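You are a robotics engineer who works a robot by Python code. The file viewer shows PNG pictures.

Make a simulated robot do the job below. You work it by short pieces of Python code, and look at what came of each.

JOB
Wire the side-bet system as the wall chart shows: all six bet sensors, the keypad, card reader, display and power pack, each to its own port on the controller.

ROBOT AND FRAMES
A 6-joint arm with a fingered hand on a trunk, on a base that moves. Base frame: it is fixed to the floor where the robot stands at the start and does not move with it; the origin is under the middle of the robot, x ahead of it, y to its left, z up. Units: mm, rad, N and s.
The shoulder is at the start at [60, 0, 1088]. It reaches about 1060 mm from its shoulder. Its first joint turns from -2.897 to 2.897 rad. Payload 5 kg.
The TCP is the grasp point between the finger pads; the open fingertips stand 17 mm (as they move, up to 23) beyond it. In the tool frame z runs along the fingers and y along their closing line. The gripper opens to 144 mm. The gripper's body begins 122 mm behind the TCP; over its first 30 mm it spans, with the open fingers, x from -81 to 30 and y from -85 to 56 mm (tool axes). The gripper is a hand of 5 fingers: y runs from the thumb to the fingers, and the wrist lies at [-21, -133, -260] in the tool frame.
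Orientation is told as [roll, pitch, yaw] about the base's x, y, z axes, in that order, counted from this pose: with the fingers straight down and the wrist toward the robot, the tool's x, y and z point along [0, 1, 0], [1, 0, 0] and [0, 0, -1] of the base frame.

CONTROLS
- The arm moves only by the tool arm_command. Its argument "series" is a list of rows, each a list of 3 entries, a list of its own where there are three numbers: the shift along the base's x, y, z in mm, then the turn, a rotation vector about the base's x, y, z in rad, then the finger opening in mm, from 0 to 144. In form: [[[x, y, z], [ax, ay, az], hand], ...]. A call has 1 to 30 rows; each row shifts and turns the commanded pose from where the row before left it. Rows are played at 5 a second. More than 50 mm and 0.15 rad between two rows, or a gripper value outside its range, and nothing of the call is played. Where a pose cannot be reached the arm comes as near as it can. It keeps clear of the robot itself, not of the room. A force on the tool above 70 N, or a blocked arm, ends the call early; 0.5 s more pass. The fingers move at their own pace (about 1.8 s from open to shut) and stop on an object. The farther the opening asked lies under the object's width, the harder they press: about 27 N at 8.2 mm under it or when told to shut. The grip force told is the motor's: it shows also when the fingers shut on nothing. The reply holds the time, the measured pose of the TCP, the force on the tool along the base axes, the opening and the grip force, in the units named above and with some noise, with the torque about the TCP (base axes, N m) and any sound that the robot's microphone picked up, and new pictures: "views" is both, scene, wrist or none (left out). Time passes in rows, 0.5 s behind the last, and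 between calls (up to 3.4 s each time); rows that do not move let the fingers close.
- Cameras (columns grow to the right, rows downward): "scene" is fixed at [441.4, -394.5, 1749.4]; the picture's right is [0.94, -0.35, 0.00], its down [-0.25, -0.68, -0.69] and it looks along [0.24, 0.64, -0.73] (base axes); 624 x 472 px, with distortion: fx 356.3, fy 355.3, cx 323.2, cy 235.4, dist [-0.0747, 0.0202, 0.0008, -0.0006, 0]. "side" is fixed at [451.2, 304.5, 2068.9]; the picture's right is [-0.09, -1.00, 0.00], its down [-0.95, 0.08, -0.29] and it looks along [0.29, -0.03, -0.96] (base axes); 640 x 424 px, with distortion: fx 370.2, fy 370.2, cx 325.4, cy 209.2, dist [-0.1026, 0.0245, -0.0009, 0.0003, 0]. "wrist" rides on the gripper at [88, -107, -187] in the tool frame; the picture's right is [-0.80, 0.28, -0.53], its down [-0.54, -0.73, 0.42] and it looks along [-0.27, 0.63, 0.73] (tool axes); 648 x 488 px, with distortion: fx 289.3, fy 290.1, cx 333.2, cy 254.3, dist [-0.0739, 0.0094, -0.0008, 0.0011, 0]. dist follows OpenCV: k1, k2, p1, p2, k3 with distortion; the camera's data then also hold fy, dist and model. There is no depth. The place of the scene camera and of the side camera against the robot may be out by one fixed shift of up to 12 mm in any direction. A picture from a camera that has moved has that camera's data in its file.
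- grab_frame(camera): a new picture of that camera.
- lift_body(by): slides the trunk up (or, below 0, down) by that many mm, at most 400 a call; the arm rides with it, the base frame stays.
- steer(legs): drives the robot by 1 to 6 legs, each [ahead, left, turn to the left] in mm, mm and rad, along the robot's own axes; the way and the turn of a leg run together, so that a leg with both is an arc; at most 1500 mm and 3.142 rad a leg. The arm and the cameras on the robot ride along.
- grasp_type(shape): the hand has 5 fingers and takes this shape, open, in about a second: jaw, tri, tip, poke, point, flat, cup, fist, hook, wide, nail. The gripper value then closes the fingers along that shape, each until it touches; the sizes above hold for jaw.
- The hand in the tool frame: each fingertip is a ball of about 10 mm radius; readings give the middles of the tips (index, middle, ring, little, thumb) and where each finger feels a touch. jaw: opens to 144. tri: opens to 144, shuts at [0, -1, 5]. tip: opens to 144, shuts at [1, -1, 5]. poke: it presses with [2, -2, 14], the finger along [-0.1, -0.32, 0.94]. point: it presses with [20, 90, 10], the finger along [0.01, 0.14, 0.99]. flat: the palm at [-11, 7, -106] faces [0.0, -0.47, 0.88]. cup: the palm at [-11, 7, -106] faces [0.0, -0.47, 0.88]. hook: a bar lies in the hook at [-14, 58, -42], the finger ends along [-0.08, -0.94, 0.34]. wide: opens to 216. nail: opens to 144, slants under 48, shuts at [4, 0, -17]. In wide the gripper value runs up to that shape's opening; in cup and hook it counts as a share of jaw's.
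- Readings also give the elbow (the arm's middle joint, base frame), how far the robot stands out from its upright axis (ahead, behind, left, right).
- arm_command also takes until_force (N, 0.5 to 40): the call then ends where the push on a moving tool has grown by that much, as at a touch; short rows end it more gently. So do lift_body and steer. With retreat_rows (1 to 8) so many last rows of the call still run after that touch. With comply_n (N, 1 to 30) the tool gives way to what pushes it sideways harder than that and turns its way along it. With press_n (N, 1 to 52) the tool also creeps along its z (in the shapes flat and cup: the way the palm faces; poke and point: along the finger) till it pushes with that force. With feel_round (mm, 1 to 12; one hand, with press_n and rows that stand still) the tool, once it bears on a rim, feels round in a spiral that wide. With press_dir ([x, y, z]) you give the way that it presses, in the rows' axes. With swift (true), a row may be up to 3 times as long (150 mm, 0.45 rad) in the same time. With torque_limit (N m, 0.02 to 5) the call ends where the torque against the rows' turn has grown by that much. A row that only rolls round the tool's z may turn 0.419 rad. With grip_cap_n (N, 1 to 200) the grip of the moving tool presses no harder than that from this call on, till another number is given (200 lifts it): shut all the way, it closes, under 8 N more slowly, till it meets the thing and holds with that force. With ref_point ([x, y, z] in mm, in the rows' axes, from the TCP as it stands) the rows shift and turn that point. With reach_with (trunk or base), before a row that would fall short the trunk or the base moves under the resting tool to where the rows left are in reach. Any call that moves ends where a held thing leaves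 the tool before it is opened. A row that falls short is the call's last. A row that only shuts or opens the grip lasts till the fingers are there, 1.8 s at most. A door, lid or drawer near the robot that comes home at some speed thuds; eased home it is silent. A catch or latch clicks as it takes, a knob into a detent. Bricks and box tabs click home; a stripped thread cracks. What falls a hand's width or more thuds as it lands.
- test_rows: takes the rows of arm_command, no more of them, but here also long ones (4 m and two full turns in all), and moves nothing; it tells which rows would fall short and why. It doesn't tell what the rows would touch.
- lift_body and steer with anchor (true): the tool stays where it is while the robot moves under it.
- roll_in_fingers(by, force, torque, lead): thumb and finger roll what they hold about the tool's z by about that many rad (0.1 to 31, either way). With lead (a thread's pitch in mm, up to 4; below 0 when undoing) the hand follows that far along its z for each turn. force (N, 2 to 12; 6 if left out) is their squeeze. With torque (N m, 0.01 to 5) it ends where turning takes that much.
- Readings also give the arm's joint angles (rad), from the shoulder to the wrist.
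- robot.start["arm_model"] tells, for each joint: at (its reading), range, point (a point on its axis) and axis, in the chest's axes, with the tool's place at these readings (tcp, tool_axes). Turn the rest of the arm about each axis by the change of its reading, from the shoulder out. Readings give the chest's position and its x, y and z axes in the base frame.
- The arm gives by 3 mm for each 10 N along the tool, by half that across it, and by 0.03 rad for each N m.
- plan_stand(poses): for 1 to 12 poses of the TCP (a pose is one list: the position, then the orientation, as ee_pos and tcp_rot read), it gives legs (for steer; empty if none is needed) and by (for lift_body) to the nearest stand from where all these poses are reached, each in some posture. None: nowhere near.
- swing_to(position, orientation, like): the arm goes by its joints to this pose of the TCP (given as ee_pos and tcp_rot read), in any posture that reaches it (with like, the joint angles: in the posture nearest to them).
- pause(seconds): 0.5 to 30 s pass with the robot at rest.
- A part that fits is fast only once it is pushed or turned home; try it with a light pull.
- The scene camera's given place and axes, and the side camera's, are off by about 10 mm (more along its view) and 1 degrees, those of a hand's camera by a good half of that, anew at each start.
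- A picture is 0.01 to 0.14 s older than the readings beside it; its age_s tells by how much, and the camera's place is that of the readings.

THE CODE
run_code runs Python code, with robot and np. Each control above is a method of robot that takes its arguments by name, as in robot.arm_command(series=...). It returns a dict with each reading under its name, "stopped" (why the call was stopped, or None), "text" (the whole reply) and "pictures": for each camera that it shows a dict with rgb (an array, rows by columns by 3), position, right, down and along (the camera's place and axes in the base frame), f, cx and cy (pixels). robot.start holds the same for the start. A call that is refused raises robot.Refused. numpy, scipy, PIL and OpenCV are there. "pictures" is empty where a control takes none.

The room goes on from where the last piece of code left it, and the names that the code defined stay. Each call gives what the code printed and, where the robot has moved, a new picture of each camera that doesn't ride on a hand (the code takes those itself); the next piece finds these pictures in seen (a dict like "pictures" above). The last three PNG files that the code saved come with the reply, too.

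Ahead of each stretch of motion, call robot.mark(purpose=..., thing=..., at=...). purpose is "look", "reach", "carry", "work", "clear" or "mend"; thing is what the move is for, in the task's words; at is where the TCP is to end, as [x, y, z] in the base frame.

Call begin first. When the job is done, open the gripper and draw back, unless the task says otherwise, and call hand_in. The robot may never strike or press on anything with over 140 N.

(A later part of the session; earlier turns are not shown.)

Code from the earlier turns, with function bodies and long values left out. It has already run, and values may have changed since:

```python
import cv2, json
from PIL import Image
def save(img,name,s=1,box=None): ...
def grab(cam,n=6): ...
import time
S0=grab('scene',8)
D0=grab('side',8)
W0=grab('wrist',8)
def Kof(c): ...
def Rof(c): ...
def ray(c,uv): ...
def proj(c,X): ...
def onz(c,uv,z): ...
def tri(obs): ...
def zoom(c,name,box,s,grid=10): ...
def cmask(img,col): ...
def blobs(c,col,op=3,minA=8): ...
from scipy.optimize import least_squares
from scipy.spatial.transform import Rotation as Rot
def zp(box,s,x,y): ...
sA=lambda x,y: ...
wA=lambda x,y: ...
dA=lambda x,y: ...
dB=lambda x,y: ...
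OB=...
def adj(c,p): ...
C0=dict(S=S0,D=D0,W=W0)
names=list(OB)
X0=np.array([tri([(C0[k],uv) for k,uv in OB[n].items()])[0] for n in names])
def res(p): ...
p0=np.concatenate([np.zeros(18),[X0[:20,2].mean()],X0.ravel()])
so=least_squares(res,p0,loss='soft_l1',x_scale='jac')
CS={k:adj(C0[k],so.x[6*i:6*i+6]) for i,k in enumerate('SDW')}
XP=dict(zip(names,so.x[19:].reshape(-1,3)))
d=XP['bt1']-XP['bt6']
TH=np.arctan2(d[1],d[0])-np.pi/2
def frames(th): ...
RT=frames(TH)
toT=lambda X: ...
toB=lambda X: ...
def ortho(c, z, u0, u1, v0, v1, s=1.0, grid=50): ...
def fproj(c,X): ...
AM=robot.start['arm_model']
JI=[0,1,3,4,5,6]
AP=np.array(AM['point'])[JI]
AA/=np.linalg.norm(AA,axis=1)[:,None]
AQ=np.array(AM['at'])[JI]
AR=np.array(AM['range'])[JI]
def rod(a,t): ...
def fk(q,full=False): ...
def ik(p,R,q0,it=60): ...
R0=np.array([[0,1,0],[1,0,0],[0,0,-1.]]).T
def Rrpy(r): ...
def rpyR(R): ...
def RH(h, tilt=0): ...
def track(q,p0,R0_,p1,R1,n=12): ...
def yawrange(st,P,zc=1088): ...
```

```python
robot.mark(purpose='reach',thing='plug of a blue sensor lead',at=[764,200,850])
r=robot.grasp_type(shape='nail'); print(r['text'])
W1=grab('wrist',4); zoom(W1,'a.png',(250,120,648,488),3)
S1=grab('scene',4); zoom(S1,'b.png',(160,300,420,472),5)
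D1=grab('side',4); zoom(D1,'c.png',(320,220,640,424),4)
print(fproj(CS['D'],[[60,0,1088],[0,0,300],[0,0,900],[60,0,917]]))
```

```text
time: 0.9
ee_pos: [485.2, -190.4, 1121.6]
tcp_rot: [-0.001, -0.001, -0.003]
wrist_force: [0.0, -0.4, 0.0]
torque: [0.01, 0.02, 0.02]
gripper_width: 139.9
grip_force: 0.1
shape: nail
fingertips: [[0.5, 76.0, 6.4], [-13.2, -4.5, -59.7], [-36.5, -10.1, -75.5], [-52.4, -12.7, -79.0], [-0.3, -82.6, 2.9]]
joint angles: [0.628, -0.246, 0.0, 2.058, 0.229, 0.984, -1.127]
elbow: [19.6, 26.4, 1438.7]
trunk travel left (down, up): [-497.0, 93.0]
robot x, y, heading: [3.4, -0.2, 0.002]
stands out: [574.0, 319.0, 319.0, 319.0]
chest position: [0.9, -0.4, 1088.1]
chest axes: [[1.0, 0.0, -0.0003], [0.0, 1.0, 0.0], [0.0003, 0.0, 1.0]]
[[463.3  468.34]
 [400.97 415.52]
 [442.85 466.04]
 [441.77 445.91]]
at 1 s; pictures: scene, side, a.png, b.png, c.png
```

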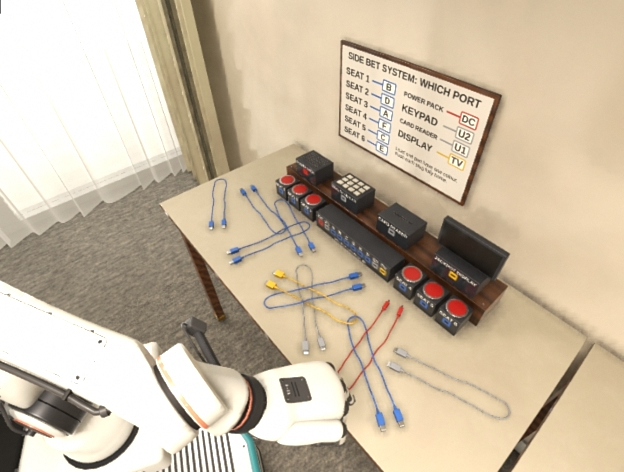

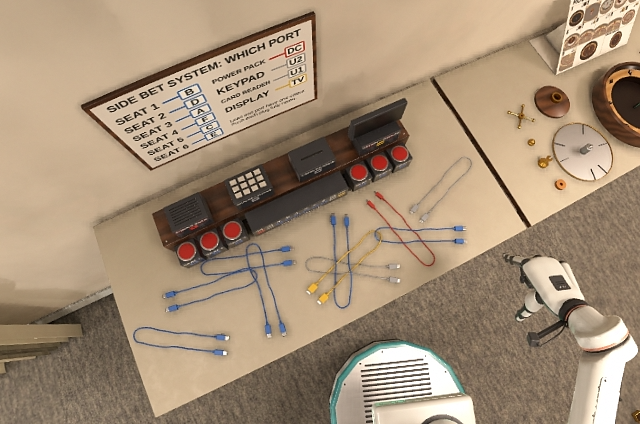

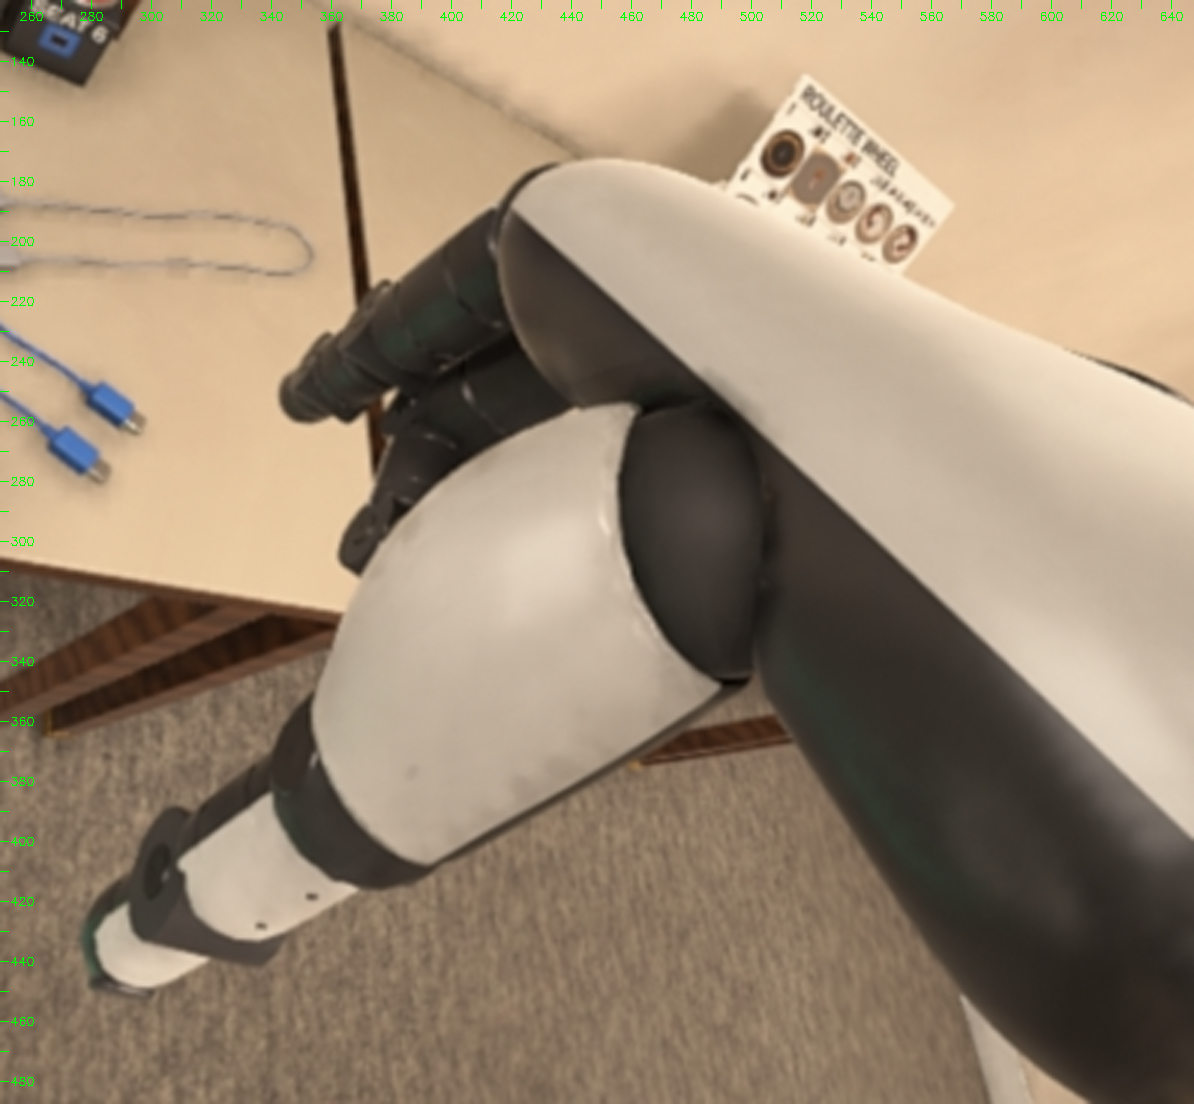

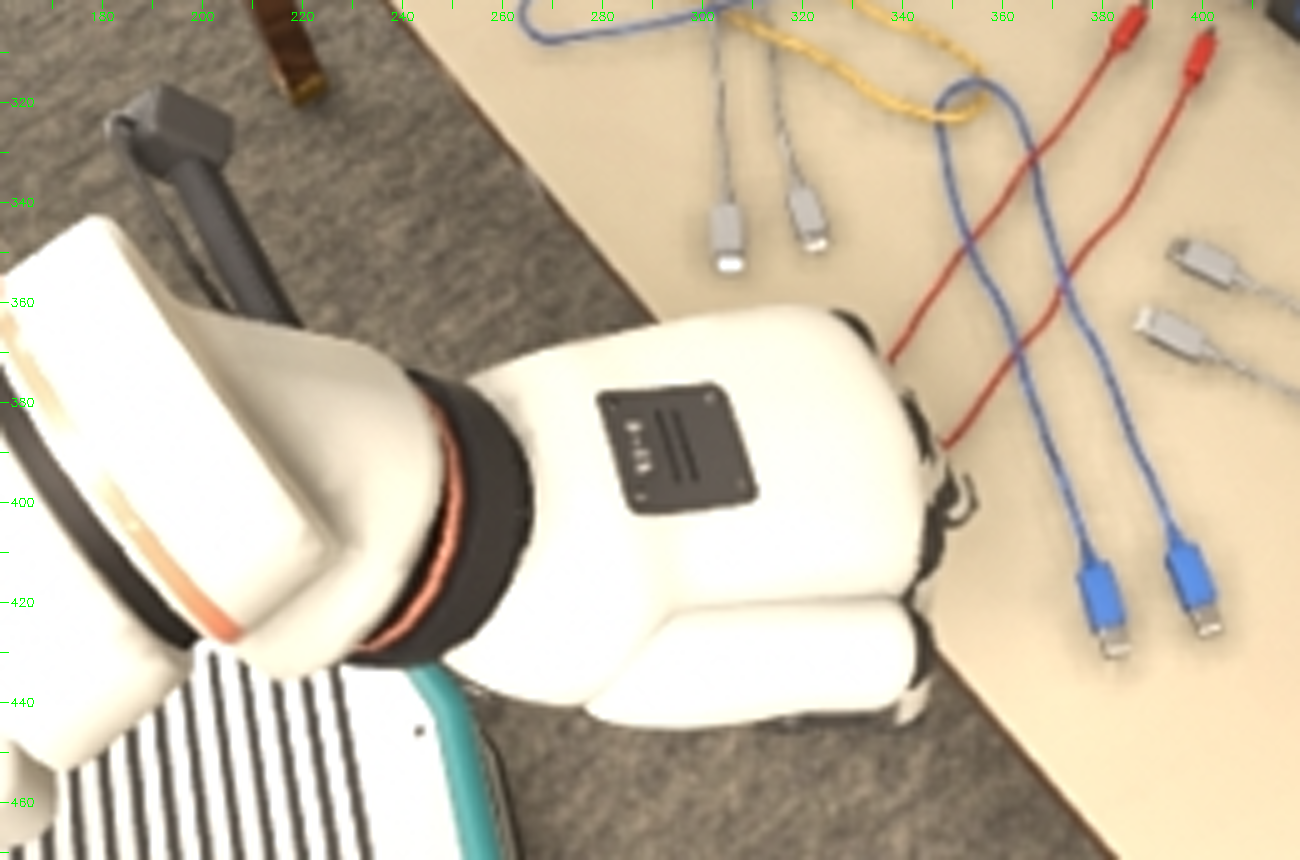

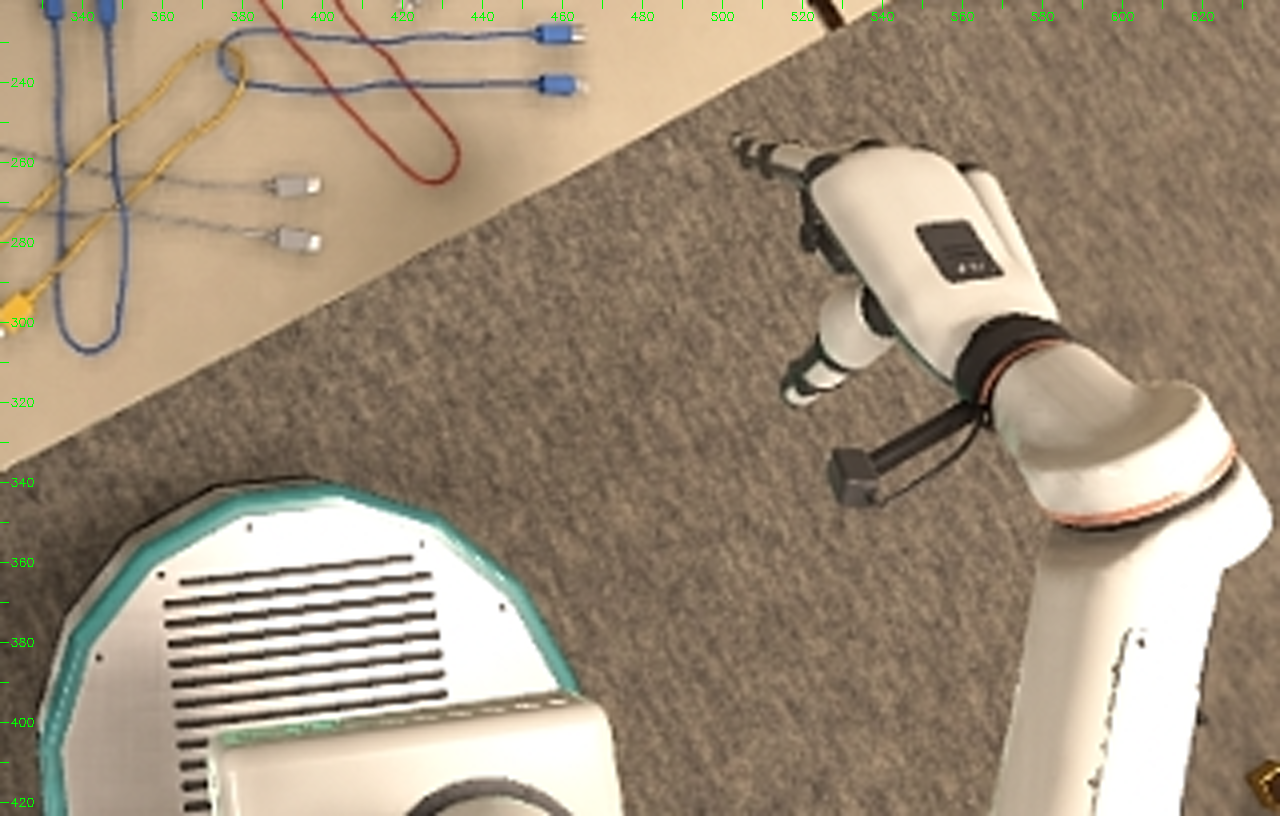

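```python
def brod(a,t):
    K=np.array([[0,-a[2],a[1]],[a[2],0,-a[0]],[-a[1],a[0],0]])
    return np.eye(3)+np.sin(t)[:,None,None]*K+(1-np.cos(t))[:,None,None]*(K@K)
def bfk(Q):
    n=len(Q);R=np.tile(np.eye(3),(n,1,1));t=np.zeros((n,3));ps=[];ax=[]
    for i in range(6):
        ps.append(R@AP[i]+t);ax.append(R@AA[i]);Ri=brod(AA[i],Q[:,i]-AQ[i])
        t=t+np.einsum('nij,nj->ni',R,AP[i]-Ri@AP[i]);R=R@Ri
    return R@np.array(AM['tcp'])+t,R@np.array(AM['tool_axes']).T,np.stack(ps,1),np.stack(ax,1)
def bik(P,R,Q,it=40,clip=True,step=.4):
    Q=Q.copy()
    for k in range(it+1):
        pp,RR,ps,ax=bfk(Q)
        e=np.concatenate([P-pp,300*Rot.from_matrix(R@RR.transpose(0,2,1)).as_rotvec()],1)
        if k==it: break
        J=np.concatenate([np.cross(ax,pp[:,None]-ps),300*ax],2).transpose(0,2,1)
        dq=np.einsum('nij,ni->nj',J,np.linalg.solve(J@J.transpose(0,2,1)+16*np.eye(6),e[...,None])[...,0])
        dq*=np.minimum(1,step/np.maximum(np.abs(dq).max(1),1e-9))[:,None]
        Q+=dq
        if clip: Q=np.clip(Q,AR[:,0],AR[:,1])
    return Q,np.linalg.norm(e,axis=1)
rng=np.random.default_rng(0)
def allik(p,R,n=60):
    Q=rng.uniform([-1,0,.5,-3,-3,-3],[1,1.2,2.3,3,3,3],(n,6)); Q[:,0]=-np.arctan2(p[1],p[0]-60)+rng.normal(0,.2,n)
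    Q,e=bik(np.tile(p,(n,1)),np.tile(R,(n,1,1)),Q,40,False)
    Q=(Q+np.pi)%(2*np.pi)-np.pi; out=[]
    for q,ee in zip(Q,e):
        if ee<.5 and np.all(q>AR[:,0]) and np.all(q<AR[:,1]) and not any(np.abs(q-o).max()<.05 for o in out): out.append(q)
    return sorted(out,key=lambda q:q[4])
HD=dict(b1=-120,b2=85,b3=-107,b4=174,b5=-20,b6=-117,r=14,y=103,g1=-123,g2=112)
t=time.time()
for st in ((220,150,1088),(150,150,1088),(220,-50,1088)):
    print('stand',st)
    for n in ['S1','S6','PP','JD','D']:
        print(' ',n,[q.round(1).tolist() for q in allik(toT(XP[n])-[20,0,0]-st,RH(0))])
    for n in names[:20:2]:
        print(' ',n,[q.round(1).tolist() for q in allik(toT(XP[n])-st,RH(HD[n[:-1]]))])
print(time.time()-t)
```

```text
stand (220, 150, 1088)
  S1 [[-0.6, 0.9, 1.1, -1.1, 1.9, 1.7]]
  S6 [[0.6, 0.8, 1.2, 2.6, -1.0, -1.4], [0.6, 0.8, 1.2, -1.0, 1.0, 1.2]]
  PP [[-0.5, 1.0, 0.8, -1.3, 2.1, 1.4]]
  JD [[0.5, 0.9, 0.9, 2.9, -1.3, -1.4], [0.5, 0.9, 0.9, -1.0, 1.3, 1.0]]
  D [[-0.0, 0.5, 1.7, 2.7, -1.2, -0.8], [-0.0, 0.5, 1.8, -1.1, 1.2, 1.7]]
  b1a [[-0.5, 0.5, 1.8, -2.2, -1.4, 1.1], [-0.5, 0.5, 1.8, 0.2, 1.4, -2.9]]
  b2a [[-0.8, 0.6, 1.7, 2.3, -0.7, -1.3], [-0.8, 0.6, 1.7, -1.1, 0.7, 1.5]]
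  b3a [[0.0, 0.8, 1.4, -2.3, -2.0, 0.9], [0.0, 0.8, 1.4, -0.5, 2.0, 2.7]]
  b4a [[-0.0, 0.1, 2.5, -1.8, -0.9, 1.1], [-0.0, 0.1, 2.5, 0.8, 0.9, -2.5]]
  b5a [[0.1, 0.6, 1.7, 2.8, -1.3, -0.6], [0.1, 0.6, 1.7, -1.1, 1.3, 1.9]]
  b6a [[0.9, 1.3, 0.5, -2.5, -2.5, 0.5], [0.9, 1.3, 0.5, -1.3, 2.5, 1.6]]
  ra [[0.4, 0.5, 1.9, 2.3, -0.7, -1.2], [0.4, 0.5, 1.9, -1.2, 0.7, 1.6]]
  ya []
  g1a [[0.7, 0.6, 1.7, -2.7, -1.8, 0.4], [0.7, 0.6, 1.7, -0.6, 1.8, 2.5]]
  g2a [[1.0, 0.8, 1.4, -2.0, -1.2, 1.6], [1.0, 0.8, 1.4, 0.5, 1.2, -2.2]]
stand (150, 150, 1088)
  S1 [[-0.6, 1.2, 0.6, -1.3, 2.1, 1.4]]
  S6 [[0.5, 1.0, 0.9, 2.8, -1.1, -1.5], [0.5, 1.0, 0.9, -1.0, 1.1, 1.0]]
  PP []
  JD []
  D [[-0.0, 0.7, 1.5, 2.8, -1.3, -0.8], [-0.0, 0.7, 1.5, -1.1, 1.3, 1.6]]
  b1a [[-0.4, 0.7, 1.6, -2.1, -1.6, 1.2], [-0.4, 0.7, 1.6, 0.1, 1.6, -2.9]]
  b2a [[-0.7, 0.7, 1.5, 2.5, -0.7, -1.5], [-0.7, 0.7, 1.5, -1.0, 0.7, 1.3]]
  b3a [[0.0, 1.0, 1.0, -2.2, -2.2, 1.0], [0.0, 1.0, 1.0, -0.6, 2.2, 2.6]]
  b4a [[-0.0, 0.2, 2.3, -1.9, -0.9, 1.1], [-0.0, 0.2, 2.3, 0.8, 0.9, -2.5]]
  b5a [[0.1, 0.8, 1.4, -1.1, 1.4, 1.7]]
  b6a []
  ra [[0.4, 0.7, 1.6, 2.4, -0.8, -1.3], [0.4, 0.7, 1.6, -1.1, 0.8, 1.4]]
  ya [[0.3, 0.1, 2.5, -1.3, -0.4, 1.1], [0.3, 0.1, 2.5, 1.6, 0.4, -2.2]]
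  g1a [[0.6, 0.7, 1.5, -2.6, -1.9, 0.6], [0.6, 0.7, 1.5, -0.6, 1.9, 2.5]]
  g2a [[0.9, 0.9, 1.2, -2.1, -1.2, 1.7], [0.9, 0.9, 1.2, 0.4, 1.2, -2.1]]
stand (220, -50, 1088)
  S1 []
  S6 [[0.3, 0.6, 1.6, 2.6, -1.0, -1.0], [0.3, 0.6, 1.6, -1.1, 1.0, 1.5]]
  PP []
  JD [[0.2, 0.7, 1.3, 2.8, -1.4, -1.1], [0.2, 0.7, 1.3, -1.1, 1.4, 1.3]]
  D [[-0.4, 0.6, 1.6, -1.1, 1.5, 1.8]]
  b1a [[-0.8, 0.8, 1.3, -2.1, -1.5, 1.4], [-0.8, 0.8, 1.3, 0.2, 1.5, -2.6]]
  b2a [[-1.0, 1.0, 1.0, 2.7, -1.1, -1.4], [-1.0, 1.0, 1.0, -1.0, 1.1, 1.1]]
  b3a [[-0.3, 0.9, 1.2, -2.2, -1.9, 1.1], [-0.3, 0.9, 1.2, -0.3, 1.9, 3.0]]
  b4a [[-0.6, 0.2, 2.3, -1.7, -0.6, 1.2], [-0.6, 0.2, 2.3, 1.2, 0.6, -2.2]]
  b5a [[-0.2, 0.6, 1.7, -1.0, 1.5, 2.0]]
  b6a [[0.8, 0.7, 1.5, -2.7, -1.9, 0.4], [0.8, 0.7, 1.5, -0.8, 1.9, 2.3]]
  ra [[0.0, 0.4, 2.0, 2.4, -0.9, -0.9], [0.0, 0.4, 2.0, -1.2, 0.9, 1.8]]
  ya []
  g1a [[0.4, 0.4, 2.1, -2.6, -1.6, 0.6], [0.4, 0.4, 2.1, -0.3, 1.6, 2.8]]
  g2a [[0.8, 0.4, 2.0, -1.9, -0.8, 1.4], [0.8, 0.4, 2.0, 0.8, 0.8, -2.2]]
3.336735963821411
at 1 s; pictures: none, as the robot has not moved
```

```python
def leg_to(u,v,head,r):
    x,y,h=r['robot x, y, heading']; tgt=toB([u,v,0])[:2]-[x,y]; dth=head-h
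    d=np.array([[np.cos(h),np.sin(h)],[-np.sin(h),np.cos(h)]])@tgt
    if abs(dth)>1e-3:
        s,c=np.sin(dth)/dth,(1-np.cos(dth))/dth; d=np.linalg.solve(np.array([[s,-c],[c,s]]),d)
    return [float(d[0]),float(d[1]),float(dth)]
lg=leg_to(215,130,TH,r); print(lg)
robot.mark(purpose='reach',thing='plug of a blue sensor lead',at=[764,200,850])
r=robot.steer(legs=[lg]); print(r['text'])
W2=grab('wrist',6); zoom(W2,'a.png',(0,0,648,488),2,0)
print(toT(r['ee_pos']),toT(r['chest position']))
```

```text
[185.57491541094493, 168.59485513327613, 0.36479175926774166]
time: 3.0
ee_pos: [672.1, 195.1, 1120.6]
tcp_rot: [0.0, 0.002, 0.365]
wrist_force: [0.1, -0.4, -0.3]
torque: [-0.03, -0.01, -0.01]
gripper_width: 139.9
grip_force: 0.0
shape: nail
fingertips: [[0.5, 76.0, 6.4], [-12.6, -5.1, -66.8], [-34.8, -9.9, -78.8], [-51.3, -11.4, -87.0], [-0.3, -82.6, 2.9]]
joint angles: [0.627, -0.243, 0.0, 2.056, 0.229, 0.986, -1.129]
elbow: [162.8, 230.7, 1445.0]
trunk travel left (down, up): [-497.0, 93.0]
robot x, y, heading: [149.7, 198.0, 0.373]
stands out: [575.0, 319.0, 319.0, 319.0]
chest position: [152.0, 198.6, 1087.1]
chest axes: [[0.9338, 0.3577, -0.0004], [-0.3577, 0.9338, 0.0], [0.0003, 0.0002, 1.0]]
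[ 697.36  -58.91 1120.6 ] [ 213.11  130.88 1087.1 ]
at 3 s; pictures: scene, side, a.png
```

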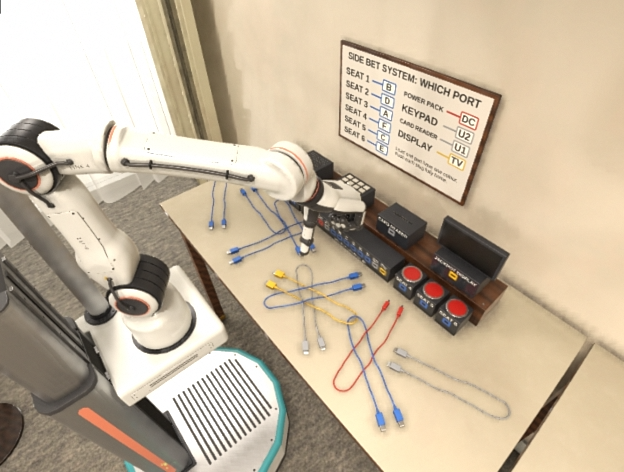

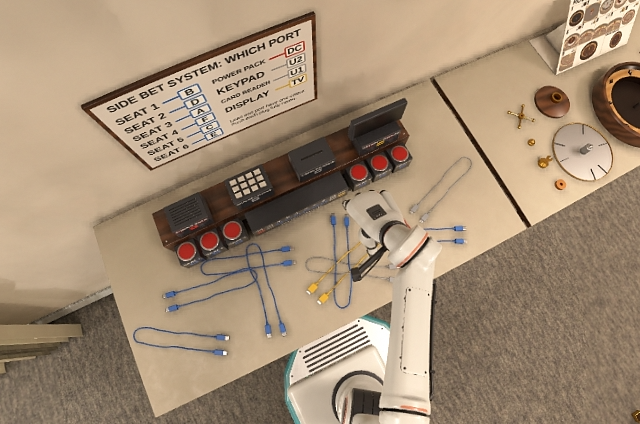

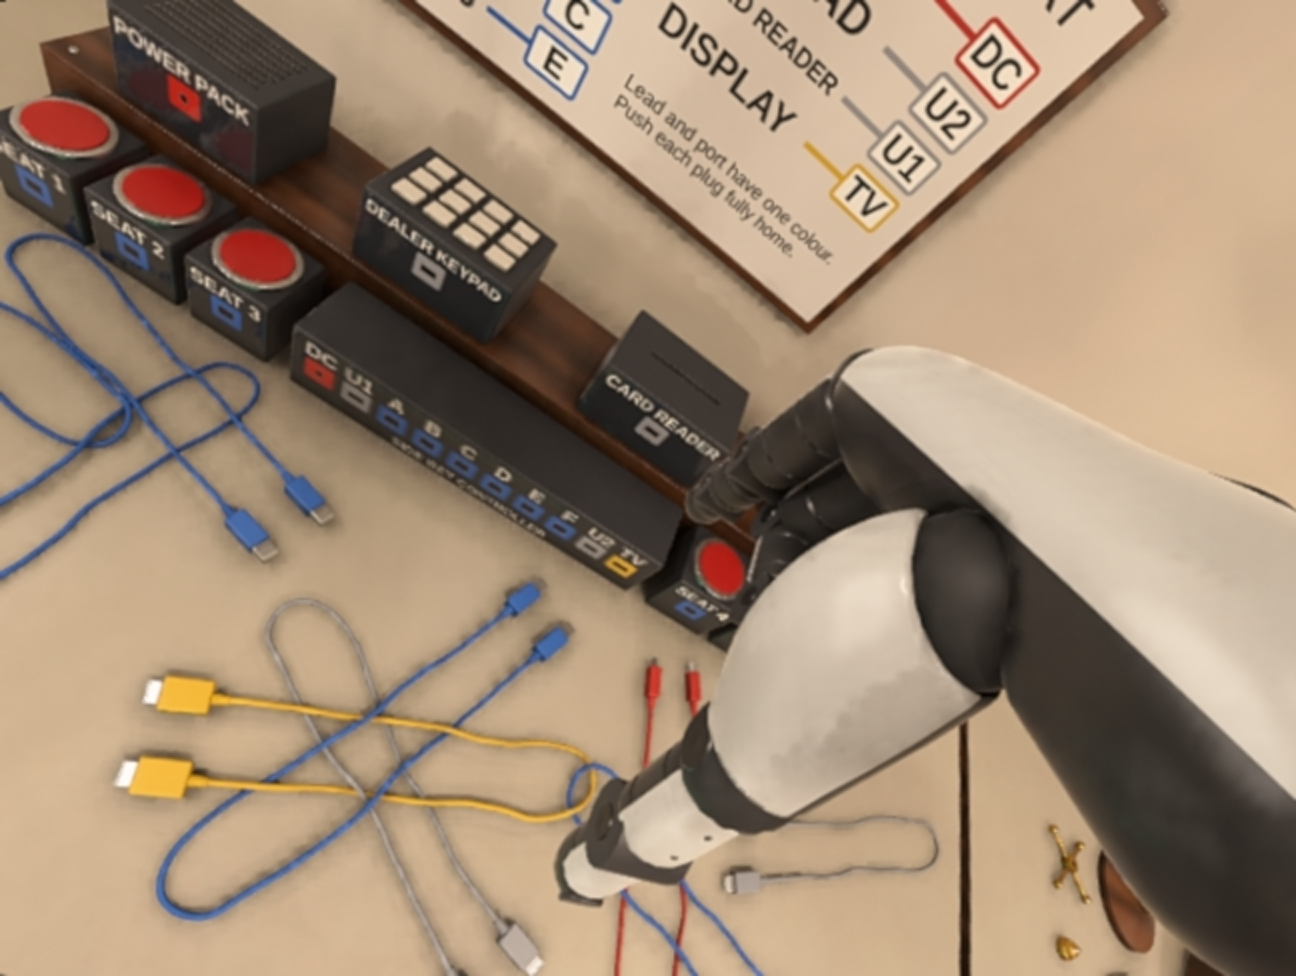

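```python
W2b=robot.grab_frame(camera='wrist')['pictures']['wrist']; W2c=robot.grab_frame(camera='wrist')['pictures']['wrist']
print(W2b['position'],W2c['position'],W2b['right'],W2c['right'])
# nominal camera in tool frame
def tool_of(r): return np.array(r['ee_pos'],float),Rrpy(r['tcp_rot'])
for rr,c in((robot.start,W0),(r,W2)):
    p,R=tool_of(rr); print(R.T@(c['position']-p),(Rof(c)@R).round(4).tolist())
def face(c,u,v0,v1,z0,z1,s=4,grid=20):
    vs=np.arange(v1,v0,-1/s); zs=np.arange(z1,z0,-1/s); Z,V=np.meshgrid(zs,vs,indexing='ij')
    X=toB(np.stack([np.full_like(Z,u),V,Z],-1)); uv=fproj(c,X).astype(np.float32)
    im=cv2.remap(c['rgb'],uv[...,0],uv[...,1],cv2.INTER_CUBIC)
    if grid:
        for z in np.arange(np.ceil(z0/grid)*grid,z1,grid):
            y=int((z1-z)*s); cv2.line(im,(0,y),(10,y),(0,255,0),1); cv2.putText(im,'%d'%z,(12,y+4),0,.4,(0,255,0),1)
        for v in np.arange(np.ceil(v0/grid)*grid,v1,grid):
            x=int((v1-v)*s); cv2.line(im,(x,0),(x,10),(0,255,0),1); cv2.putText(im,'%d'%v,(x-12,22),0,.4,(0,255,0),1)
    return im
Image.fromarray(np.vstack([face(W2,873,-240,220,825,915,3.2),face(W0,873,-240,220,825,915,3.2),face(W2,873,30,490,825,915,3.2),face(W2,954,-20,440,905,1000,3.2)])).save('a.png')
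Image.fromarray(ortho(W2,846,520,880,-260,220,3.0)).save('b.png')
```

```text
[ 541.   238.4 1307.4] [ 541.   238.4 1307.4] [ 0.55 -0.64  0.53] [ 0.55 -0.64  0.53]
[  88.5  -107.19 -187.3 ] [[-0.7958, 0.2866, -0.5335], [-0.544, -0.7254, 0.4217], [-0.2661, 0.6258, 0.7332]]
[  87.24 -107.38 -186.59] [[-0.7965, 0.284, -0.5338], [-0.5421, -0.7266, 0.4222], [-0.268, 0.6256, 0.7327]]
at 3 s; pictures: a.png, b.png
```

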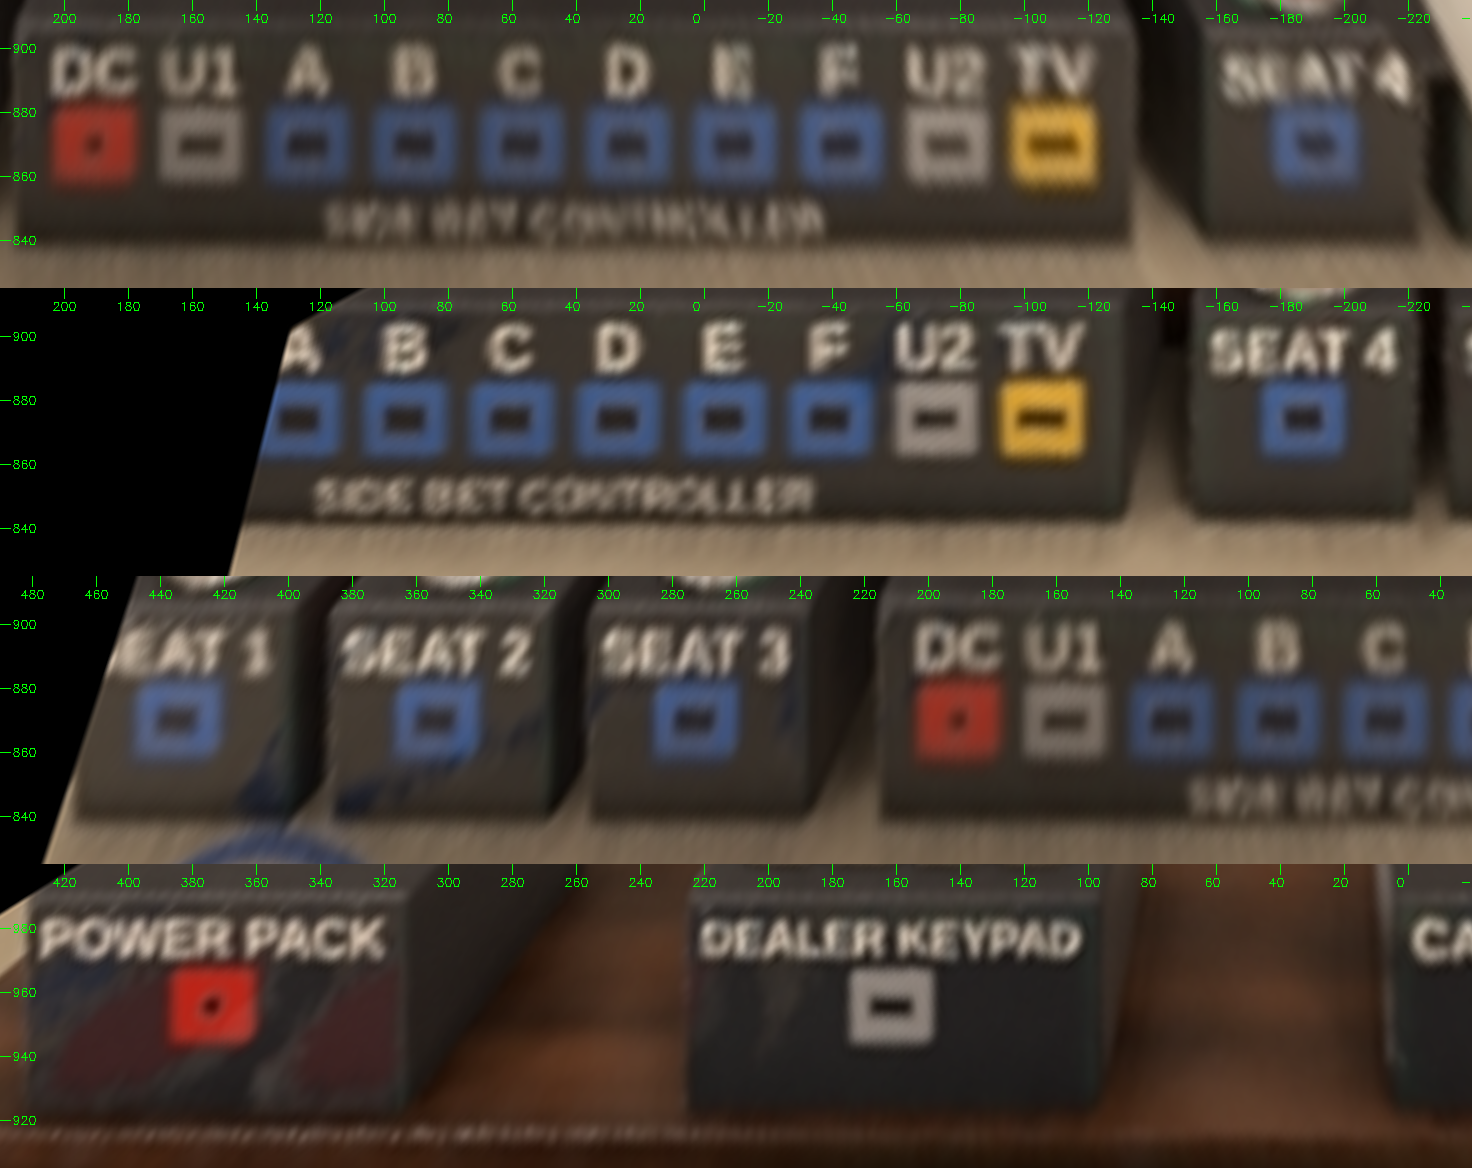

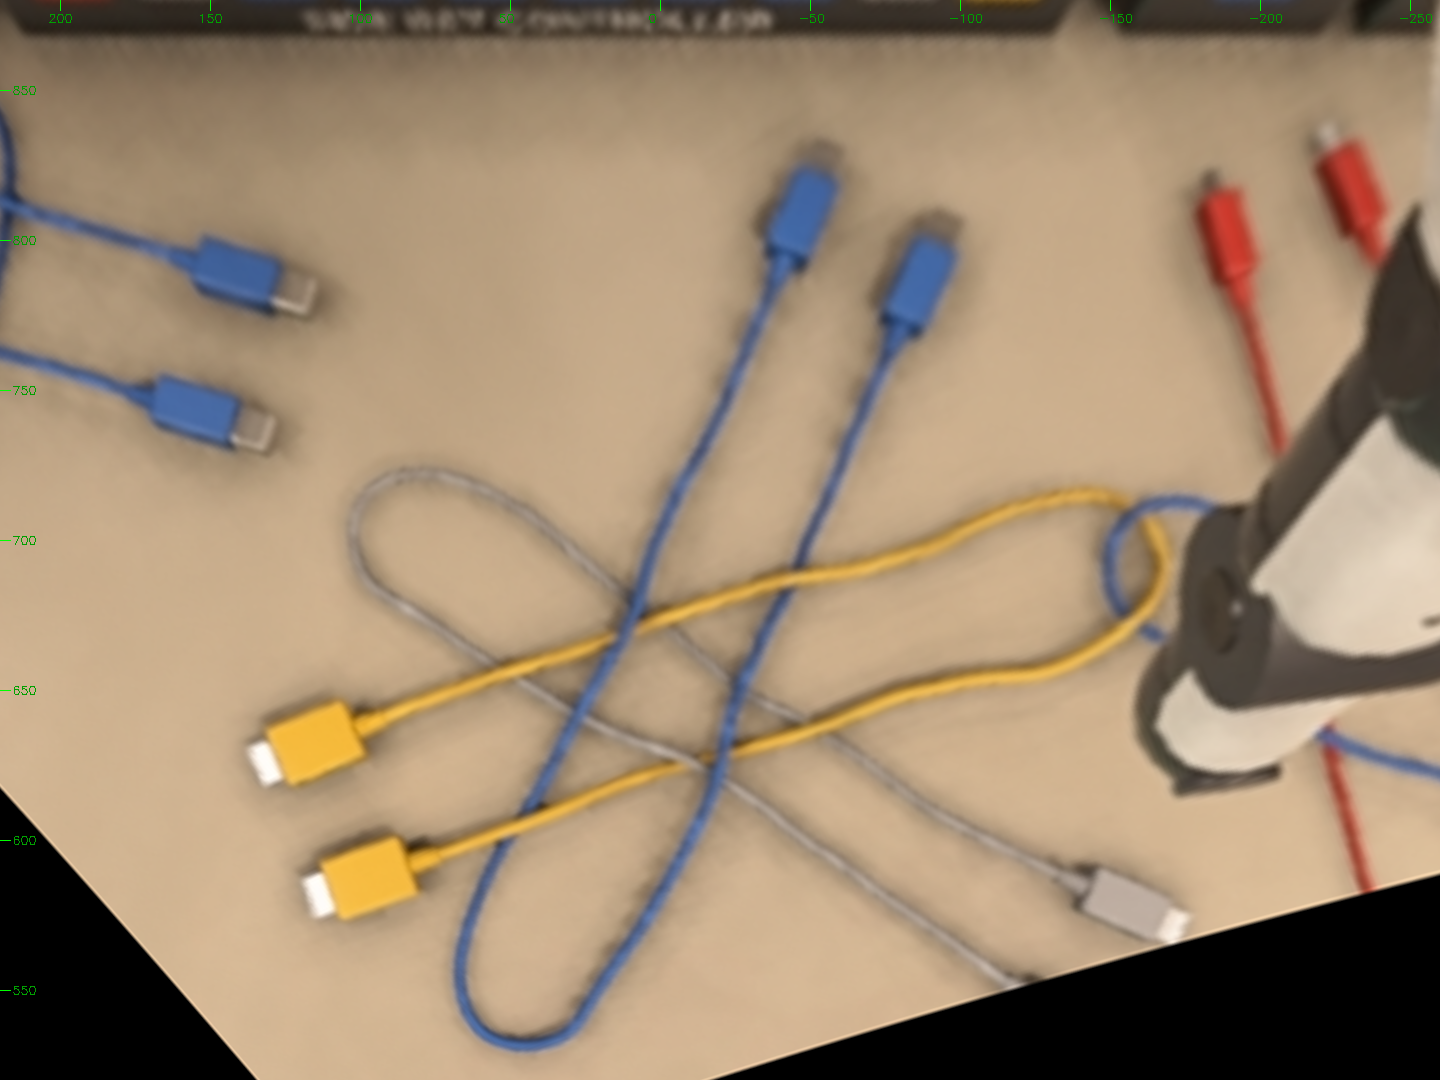

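```python
LOG=[]; MOUNT=[]
def q6(r): return np.array(r['joint angles'])[JI]
def chestT(r):
    Rc=np.array(r['chest axes']).T; u,s,vt=np.linalg.svd(Rc); return np.array(r['chest position'],float),u@vt
def wcam(): return robot.grab_frame(camera='wrist')['pictures']['wrist']
def note_mount(r,c):
    p,R=tool_of(r); MOUNT.append((R.T@(c['position']-p),Rof(c)@R))
note_mount(robot.start,W0); note_mount(r,W2)
def mount():
    t=np.mean([m[0] for m in MOUNT],0); M=np.mean([m[1] for m in MOUNT],0); u,s,vt=np.linalg.svd(M); return t,u@vt
def toolpose(c):  # table axes, from the wrist camera's told place
    t,M=mount(); R=Rof(c).T@M; p=c['position']-R@t; return RT@p,RT@R
ST={'r':r}
def now():
    return toolpose(wcam())
def heading(R): return np.degrees(np.arctan2(R[1,0],R[0,0]))
def tochest(P,R):
    pc,Rc=chestT(ST['r']); A=Rc.T@RT.T
    return (np.asarray(P)@RT-pc)@Rc, A@R
def fromchest(P,R):
    pc,Rc=chestT(ST['r']); return (np.asarray(P)@Rc.T+pc)@RT.T, RT@Rc@R
def rows_of(Ps,Rs,G):
    rows=[]
    for i in range(1,len(Ps)):
        d=toB(Ps[i]-Ps[i-1]); w=toB(Rot.from_matrix(Rs[i]@Rs[i-1].T).as_rotvec())
        rows.append([[round(float(x),3) for x in d],[round(float(x),5) for x in w],round(float(G[i]),2)])
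    return rows
def simq(Ps,Rs,q=None):
    q=q6(ST['r']) if q is None else q; Qs=[q];E=[]
    for p,R in zip(Ps[1:],Rs[1:]):
        q,e=ik(*tochest(p,R),q,30); Qs.append(q);E.append(e)
    return np.array(Qs),np.array(E)
def bez(ctrl,s):
    c=[np.array(x,float)[None]*np.ones((len(s),1)) for x in ctrl]
    while len(c)>1: c=[a*(1-s[:,None])+b*s[:,None] for a,b in zip(c[:-1],c[1:])]
    return c[0]
def resample(Ps,Rs,vmax=42,wmax=.135,ease=True,extra=None):
    Ps=np.array(Ps); Rr=Rot.from_matrix(np.array(Rs))
    ds=np.linalg.norm(np.diff(Ps,axis=0),axis=1)/vmax; dw=(Rr[1:]*Rr[:-1].inv()).magnitude()/wmax
    c=np.maximum(ds,dw)
    if extra is not None: c=np.maximum(c,extra)
    L=np.concatenate([[0],np.cumsum(c+1e-9)]); T=L[-1]
    n=max(int(np.ceil(T+(1.6 if ease else 0))),1); w=np.ones(n)
    if ease and n>=4: w[0]=.4;w[1]=.8;w[-1]=.35;w[-2]=.75
    while (w/w.sum()*T).max()>1.001: w=np.insert(w,len(w)//2,1.)
    tt=np.concatenate([[0],np.cumsum(w)/w.sum()*T]); tt[-1]=T; tt=np.minimum(tt,T)
    from scipy.spatial.transform import Slerp
    P2=np.stack([np.interp(tt,L,Ps[:,k]) for k in range(3)],1)
    return P2,Slerp(L,Rr)(tt).as_matrix(),np.interp(tt,L,np.linspace(0,1,len(L)))
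def sstep(s,a,b): x=np.clip((s-a)/(b-a),0,1); return x*x*(3-2*x)
def plan(ctrl,R1,dh=None,rot=(0,1),start=None,vmax=42,wmax=.135):
    p0,Ra=start if start is not None else now(); s=np.linspace(0,1,121)
    Ps=bez([p0]+list(ctrl),s); f=sstep(s,*rot) if rot!=(0,1) else s
    if dh is None: dh=(heading(R1)-heading(Ra)+180)%360-180
    Z=lambda a: rod(np.array([0,0,1.]),np.radians(a))
    rv=Rot.from_matrix((Z(dh)@Ra).T@R1).as_rotvec()
    Rs=[Z(dh*x)@Ra@Rot.from_rotvec(rv*x).as_matrix() for x in f]
    return resample(Ps,Rs,vmax,wmax)
def show(r,keys=('wrist_force','torque','gripper_width','grip_force')):
    p,R=now(); print('t',r['time'],'stop',r['stopped'],'| tcp',p,'h %.2f'%heading(R),'z-axis',(R[:,2]*57.3).round(2)[:2],'|',*[r.get(k) for k in keys],'q',q6(r).round(2))
    ex=[l for l in r['text'].split('\n') if not l.startswith(('time','ee_pos','tcp_rot','wrist_force','torque:','gripper_width','grip_force','shape','fingertips','joint angles','elbow','trunk travel','robot x','stands out','chest'))]
    if ex: print('   ',ex)
def cmd(rows,quiet=False,**kw):
    r=robot.arm_command(series=rows,**kw); ST['r']=r; note_mount(r,wcam()); LOG.append((rows,kw,{k:v for k,v in r.items() if k!='pictures'}))
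    if not quiet: show(r)
    return r
def go(pl,g0,g1=None,grange=(0,1),**kw):
    Ps,Rs,s=pl; g1=g0 if g1 is None else g1
    G=g0+(g1-g0)*np.clip((np.linspace(0,1,len(s))-grange[0])/(grange[1]-grange[0]),0,1); rows=rows_of(Ps,Rs,G)
    for i in range(0,len(rows),30):
        r=cmd(rows[i:i+30],**kw)
        if r['stopped']: break
    return r
def mark(purpose,thing,P): robot.mark(purpose=purpose,thing=thing,at=[round(float(x),1) for x in toB(P)])
print(now())
pl=plan([[760,-80,1060],[783,-86,930]],RH(-21))
Qs,E=simq(pl[0],pl[1]); print(len(Qs),Qs.round(2),E.round(1))
print(robot.test_rows(series=rows_of(pl[0],pl[1],np.full(len(Qs),40)))['text'])
```

```text
(array([ 697.21,  -59.7 , 1120.29]), array([[ 0.,  1., -0.],
       [ 1., -0., -0.],
       [-0., -0., -1.]]))
18 [[ 0.63 -0.24  2.06  0.23  0.99 -1.13]
 [ 0.61 -0.25  2.07  0.2   0.94 -1.04]
 [ 0.57 -0.25  2.08  0.14  0.86 -0.85]
 [ 0.53 -0.25  2.1   0.04  0.78 -0.59]
 [ 0.48 -0.23  2.11 -0.11  0.72 -0.3 ]
 [ 0.43 -0.21  2.12 -0.29  0.69  0.  ]
 [ 0.38 -0.18  2.12 -0.48  0.7   0.3 ]
 [ 0.33 -0.15  2.11 -0.65  0.73  0.56]
 [ 0.29 -0.1   2.1  -0.79  0.79  0.79]
 [ 0.26 -0.05  2.08 -0.9   0.87  0.98]
 [ 0.23  0.01  2.05 -0.98  0.95  1.13]
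 [ 0.2   0.08  2.01 -1.04  1.03  1.26]
 [ 0.18  0.14  1.97 -1.07  1.12  1.37]
 [ 0.17  0.21  1.92 -1.09  1.2   1.46]
 [ 0.16  0.28  1.86 -1.1   1.28  1.55]
 [ 0.16  0.36  1.81 -1.1   1.36  1.62]
 [ 0.15  0.41  1.76 -1.1   1.41  1.67]
 [ 0.16  0.44  1.74 -1.09  1.44  1.7 ]] [0. 0. 0. 0. 0. 0. 0. 0. 0. 0. 0. 0. 0. 0. 0. 0. 0.]
every row is in reach
fingertips at the last pose, as now bent (base frame): [[763.0, 125.0, 924.0], [749.0, 206.0, 997.0], [727.0, 211.0, 1009.0], [711.0, 212.0, 1017.0], [762.0, 284.0, 927.0]]
at 3 s; pictures: scene, side
```

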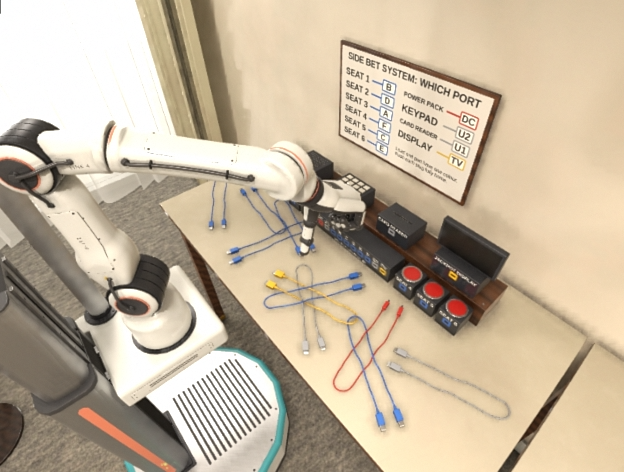

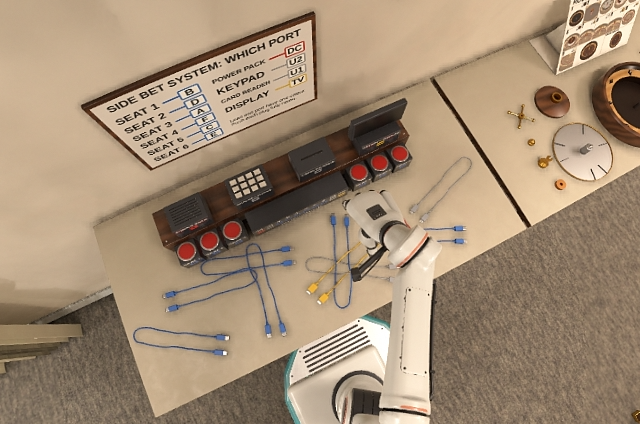

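```python
WP=[W0,W2]
mark('reach','plug of the blue lead for seat 4',[785,-87,850])
r=go(plan([[720,-70,1060],[742,-76,985]],RH(38)),139.9,70)
W3=grab('wrist',5); WP.append(W3); print(r['fingertips'])
r=go(plan([[775,-84,945],[783,-86,900]],RH(-21)),70,30)
W4=grab('wrist',5); WP.append(W4); print(r['fingertips'])
zoom(W3,'a.png',(0,0,648,488),2,0); zoom(W4,'b.png',(0,0,648,488),2,0); zoom(W4,'c.png',(230,220,430,400),6)
```

```text
t 5.9 stop None | tcp [740.28 -76.54 985.27] h 38.17 z-axis [ 0.23 -0.31] | [-1.5, -0.4, 0.3] [0.02, -0.03, 0.01] 70.8 0.1 q [ 0.3  -0.04  2.21 -0.9   0.62  1.01]
    ["joints allow a turn about the tool's z of: [3.316, -0.175]"]
[[0.2, 44.1, 4.2], [-12.6, -5.1, -66.8], [-34.8, -9.9, -78.8], [-52.0, -12.8, -87.4], [-0.5, -47.0, 2.2]]
t 8.4 stop None | tcp [784.64 -85.42 899.2 ] h -21.02 z-axis [0.03 0.28] | [-0.6, 1.0, 0.0] [0.02, -0.02, 0.02] 30.2 0.0 q [ 0.16  0.48  1.75 -1.08  1.37  1.76]
    ["joints allow a turn about the tool's z of: [2.269, -1.222]"]
[[4.0, 23.4, -16.6], [-13.1, -5.2, -68.4], [-35.0, -10.2, -80.1], [-51.3, -11.8, -89.4], [3.1, -24.5, -19.1]]
at 8 s; pictures: scene, side, a.png, b.png, c.png
```

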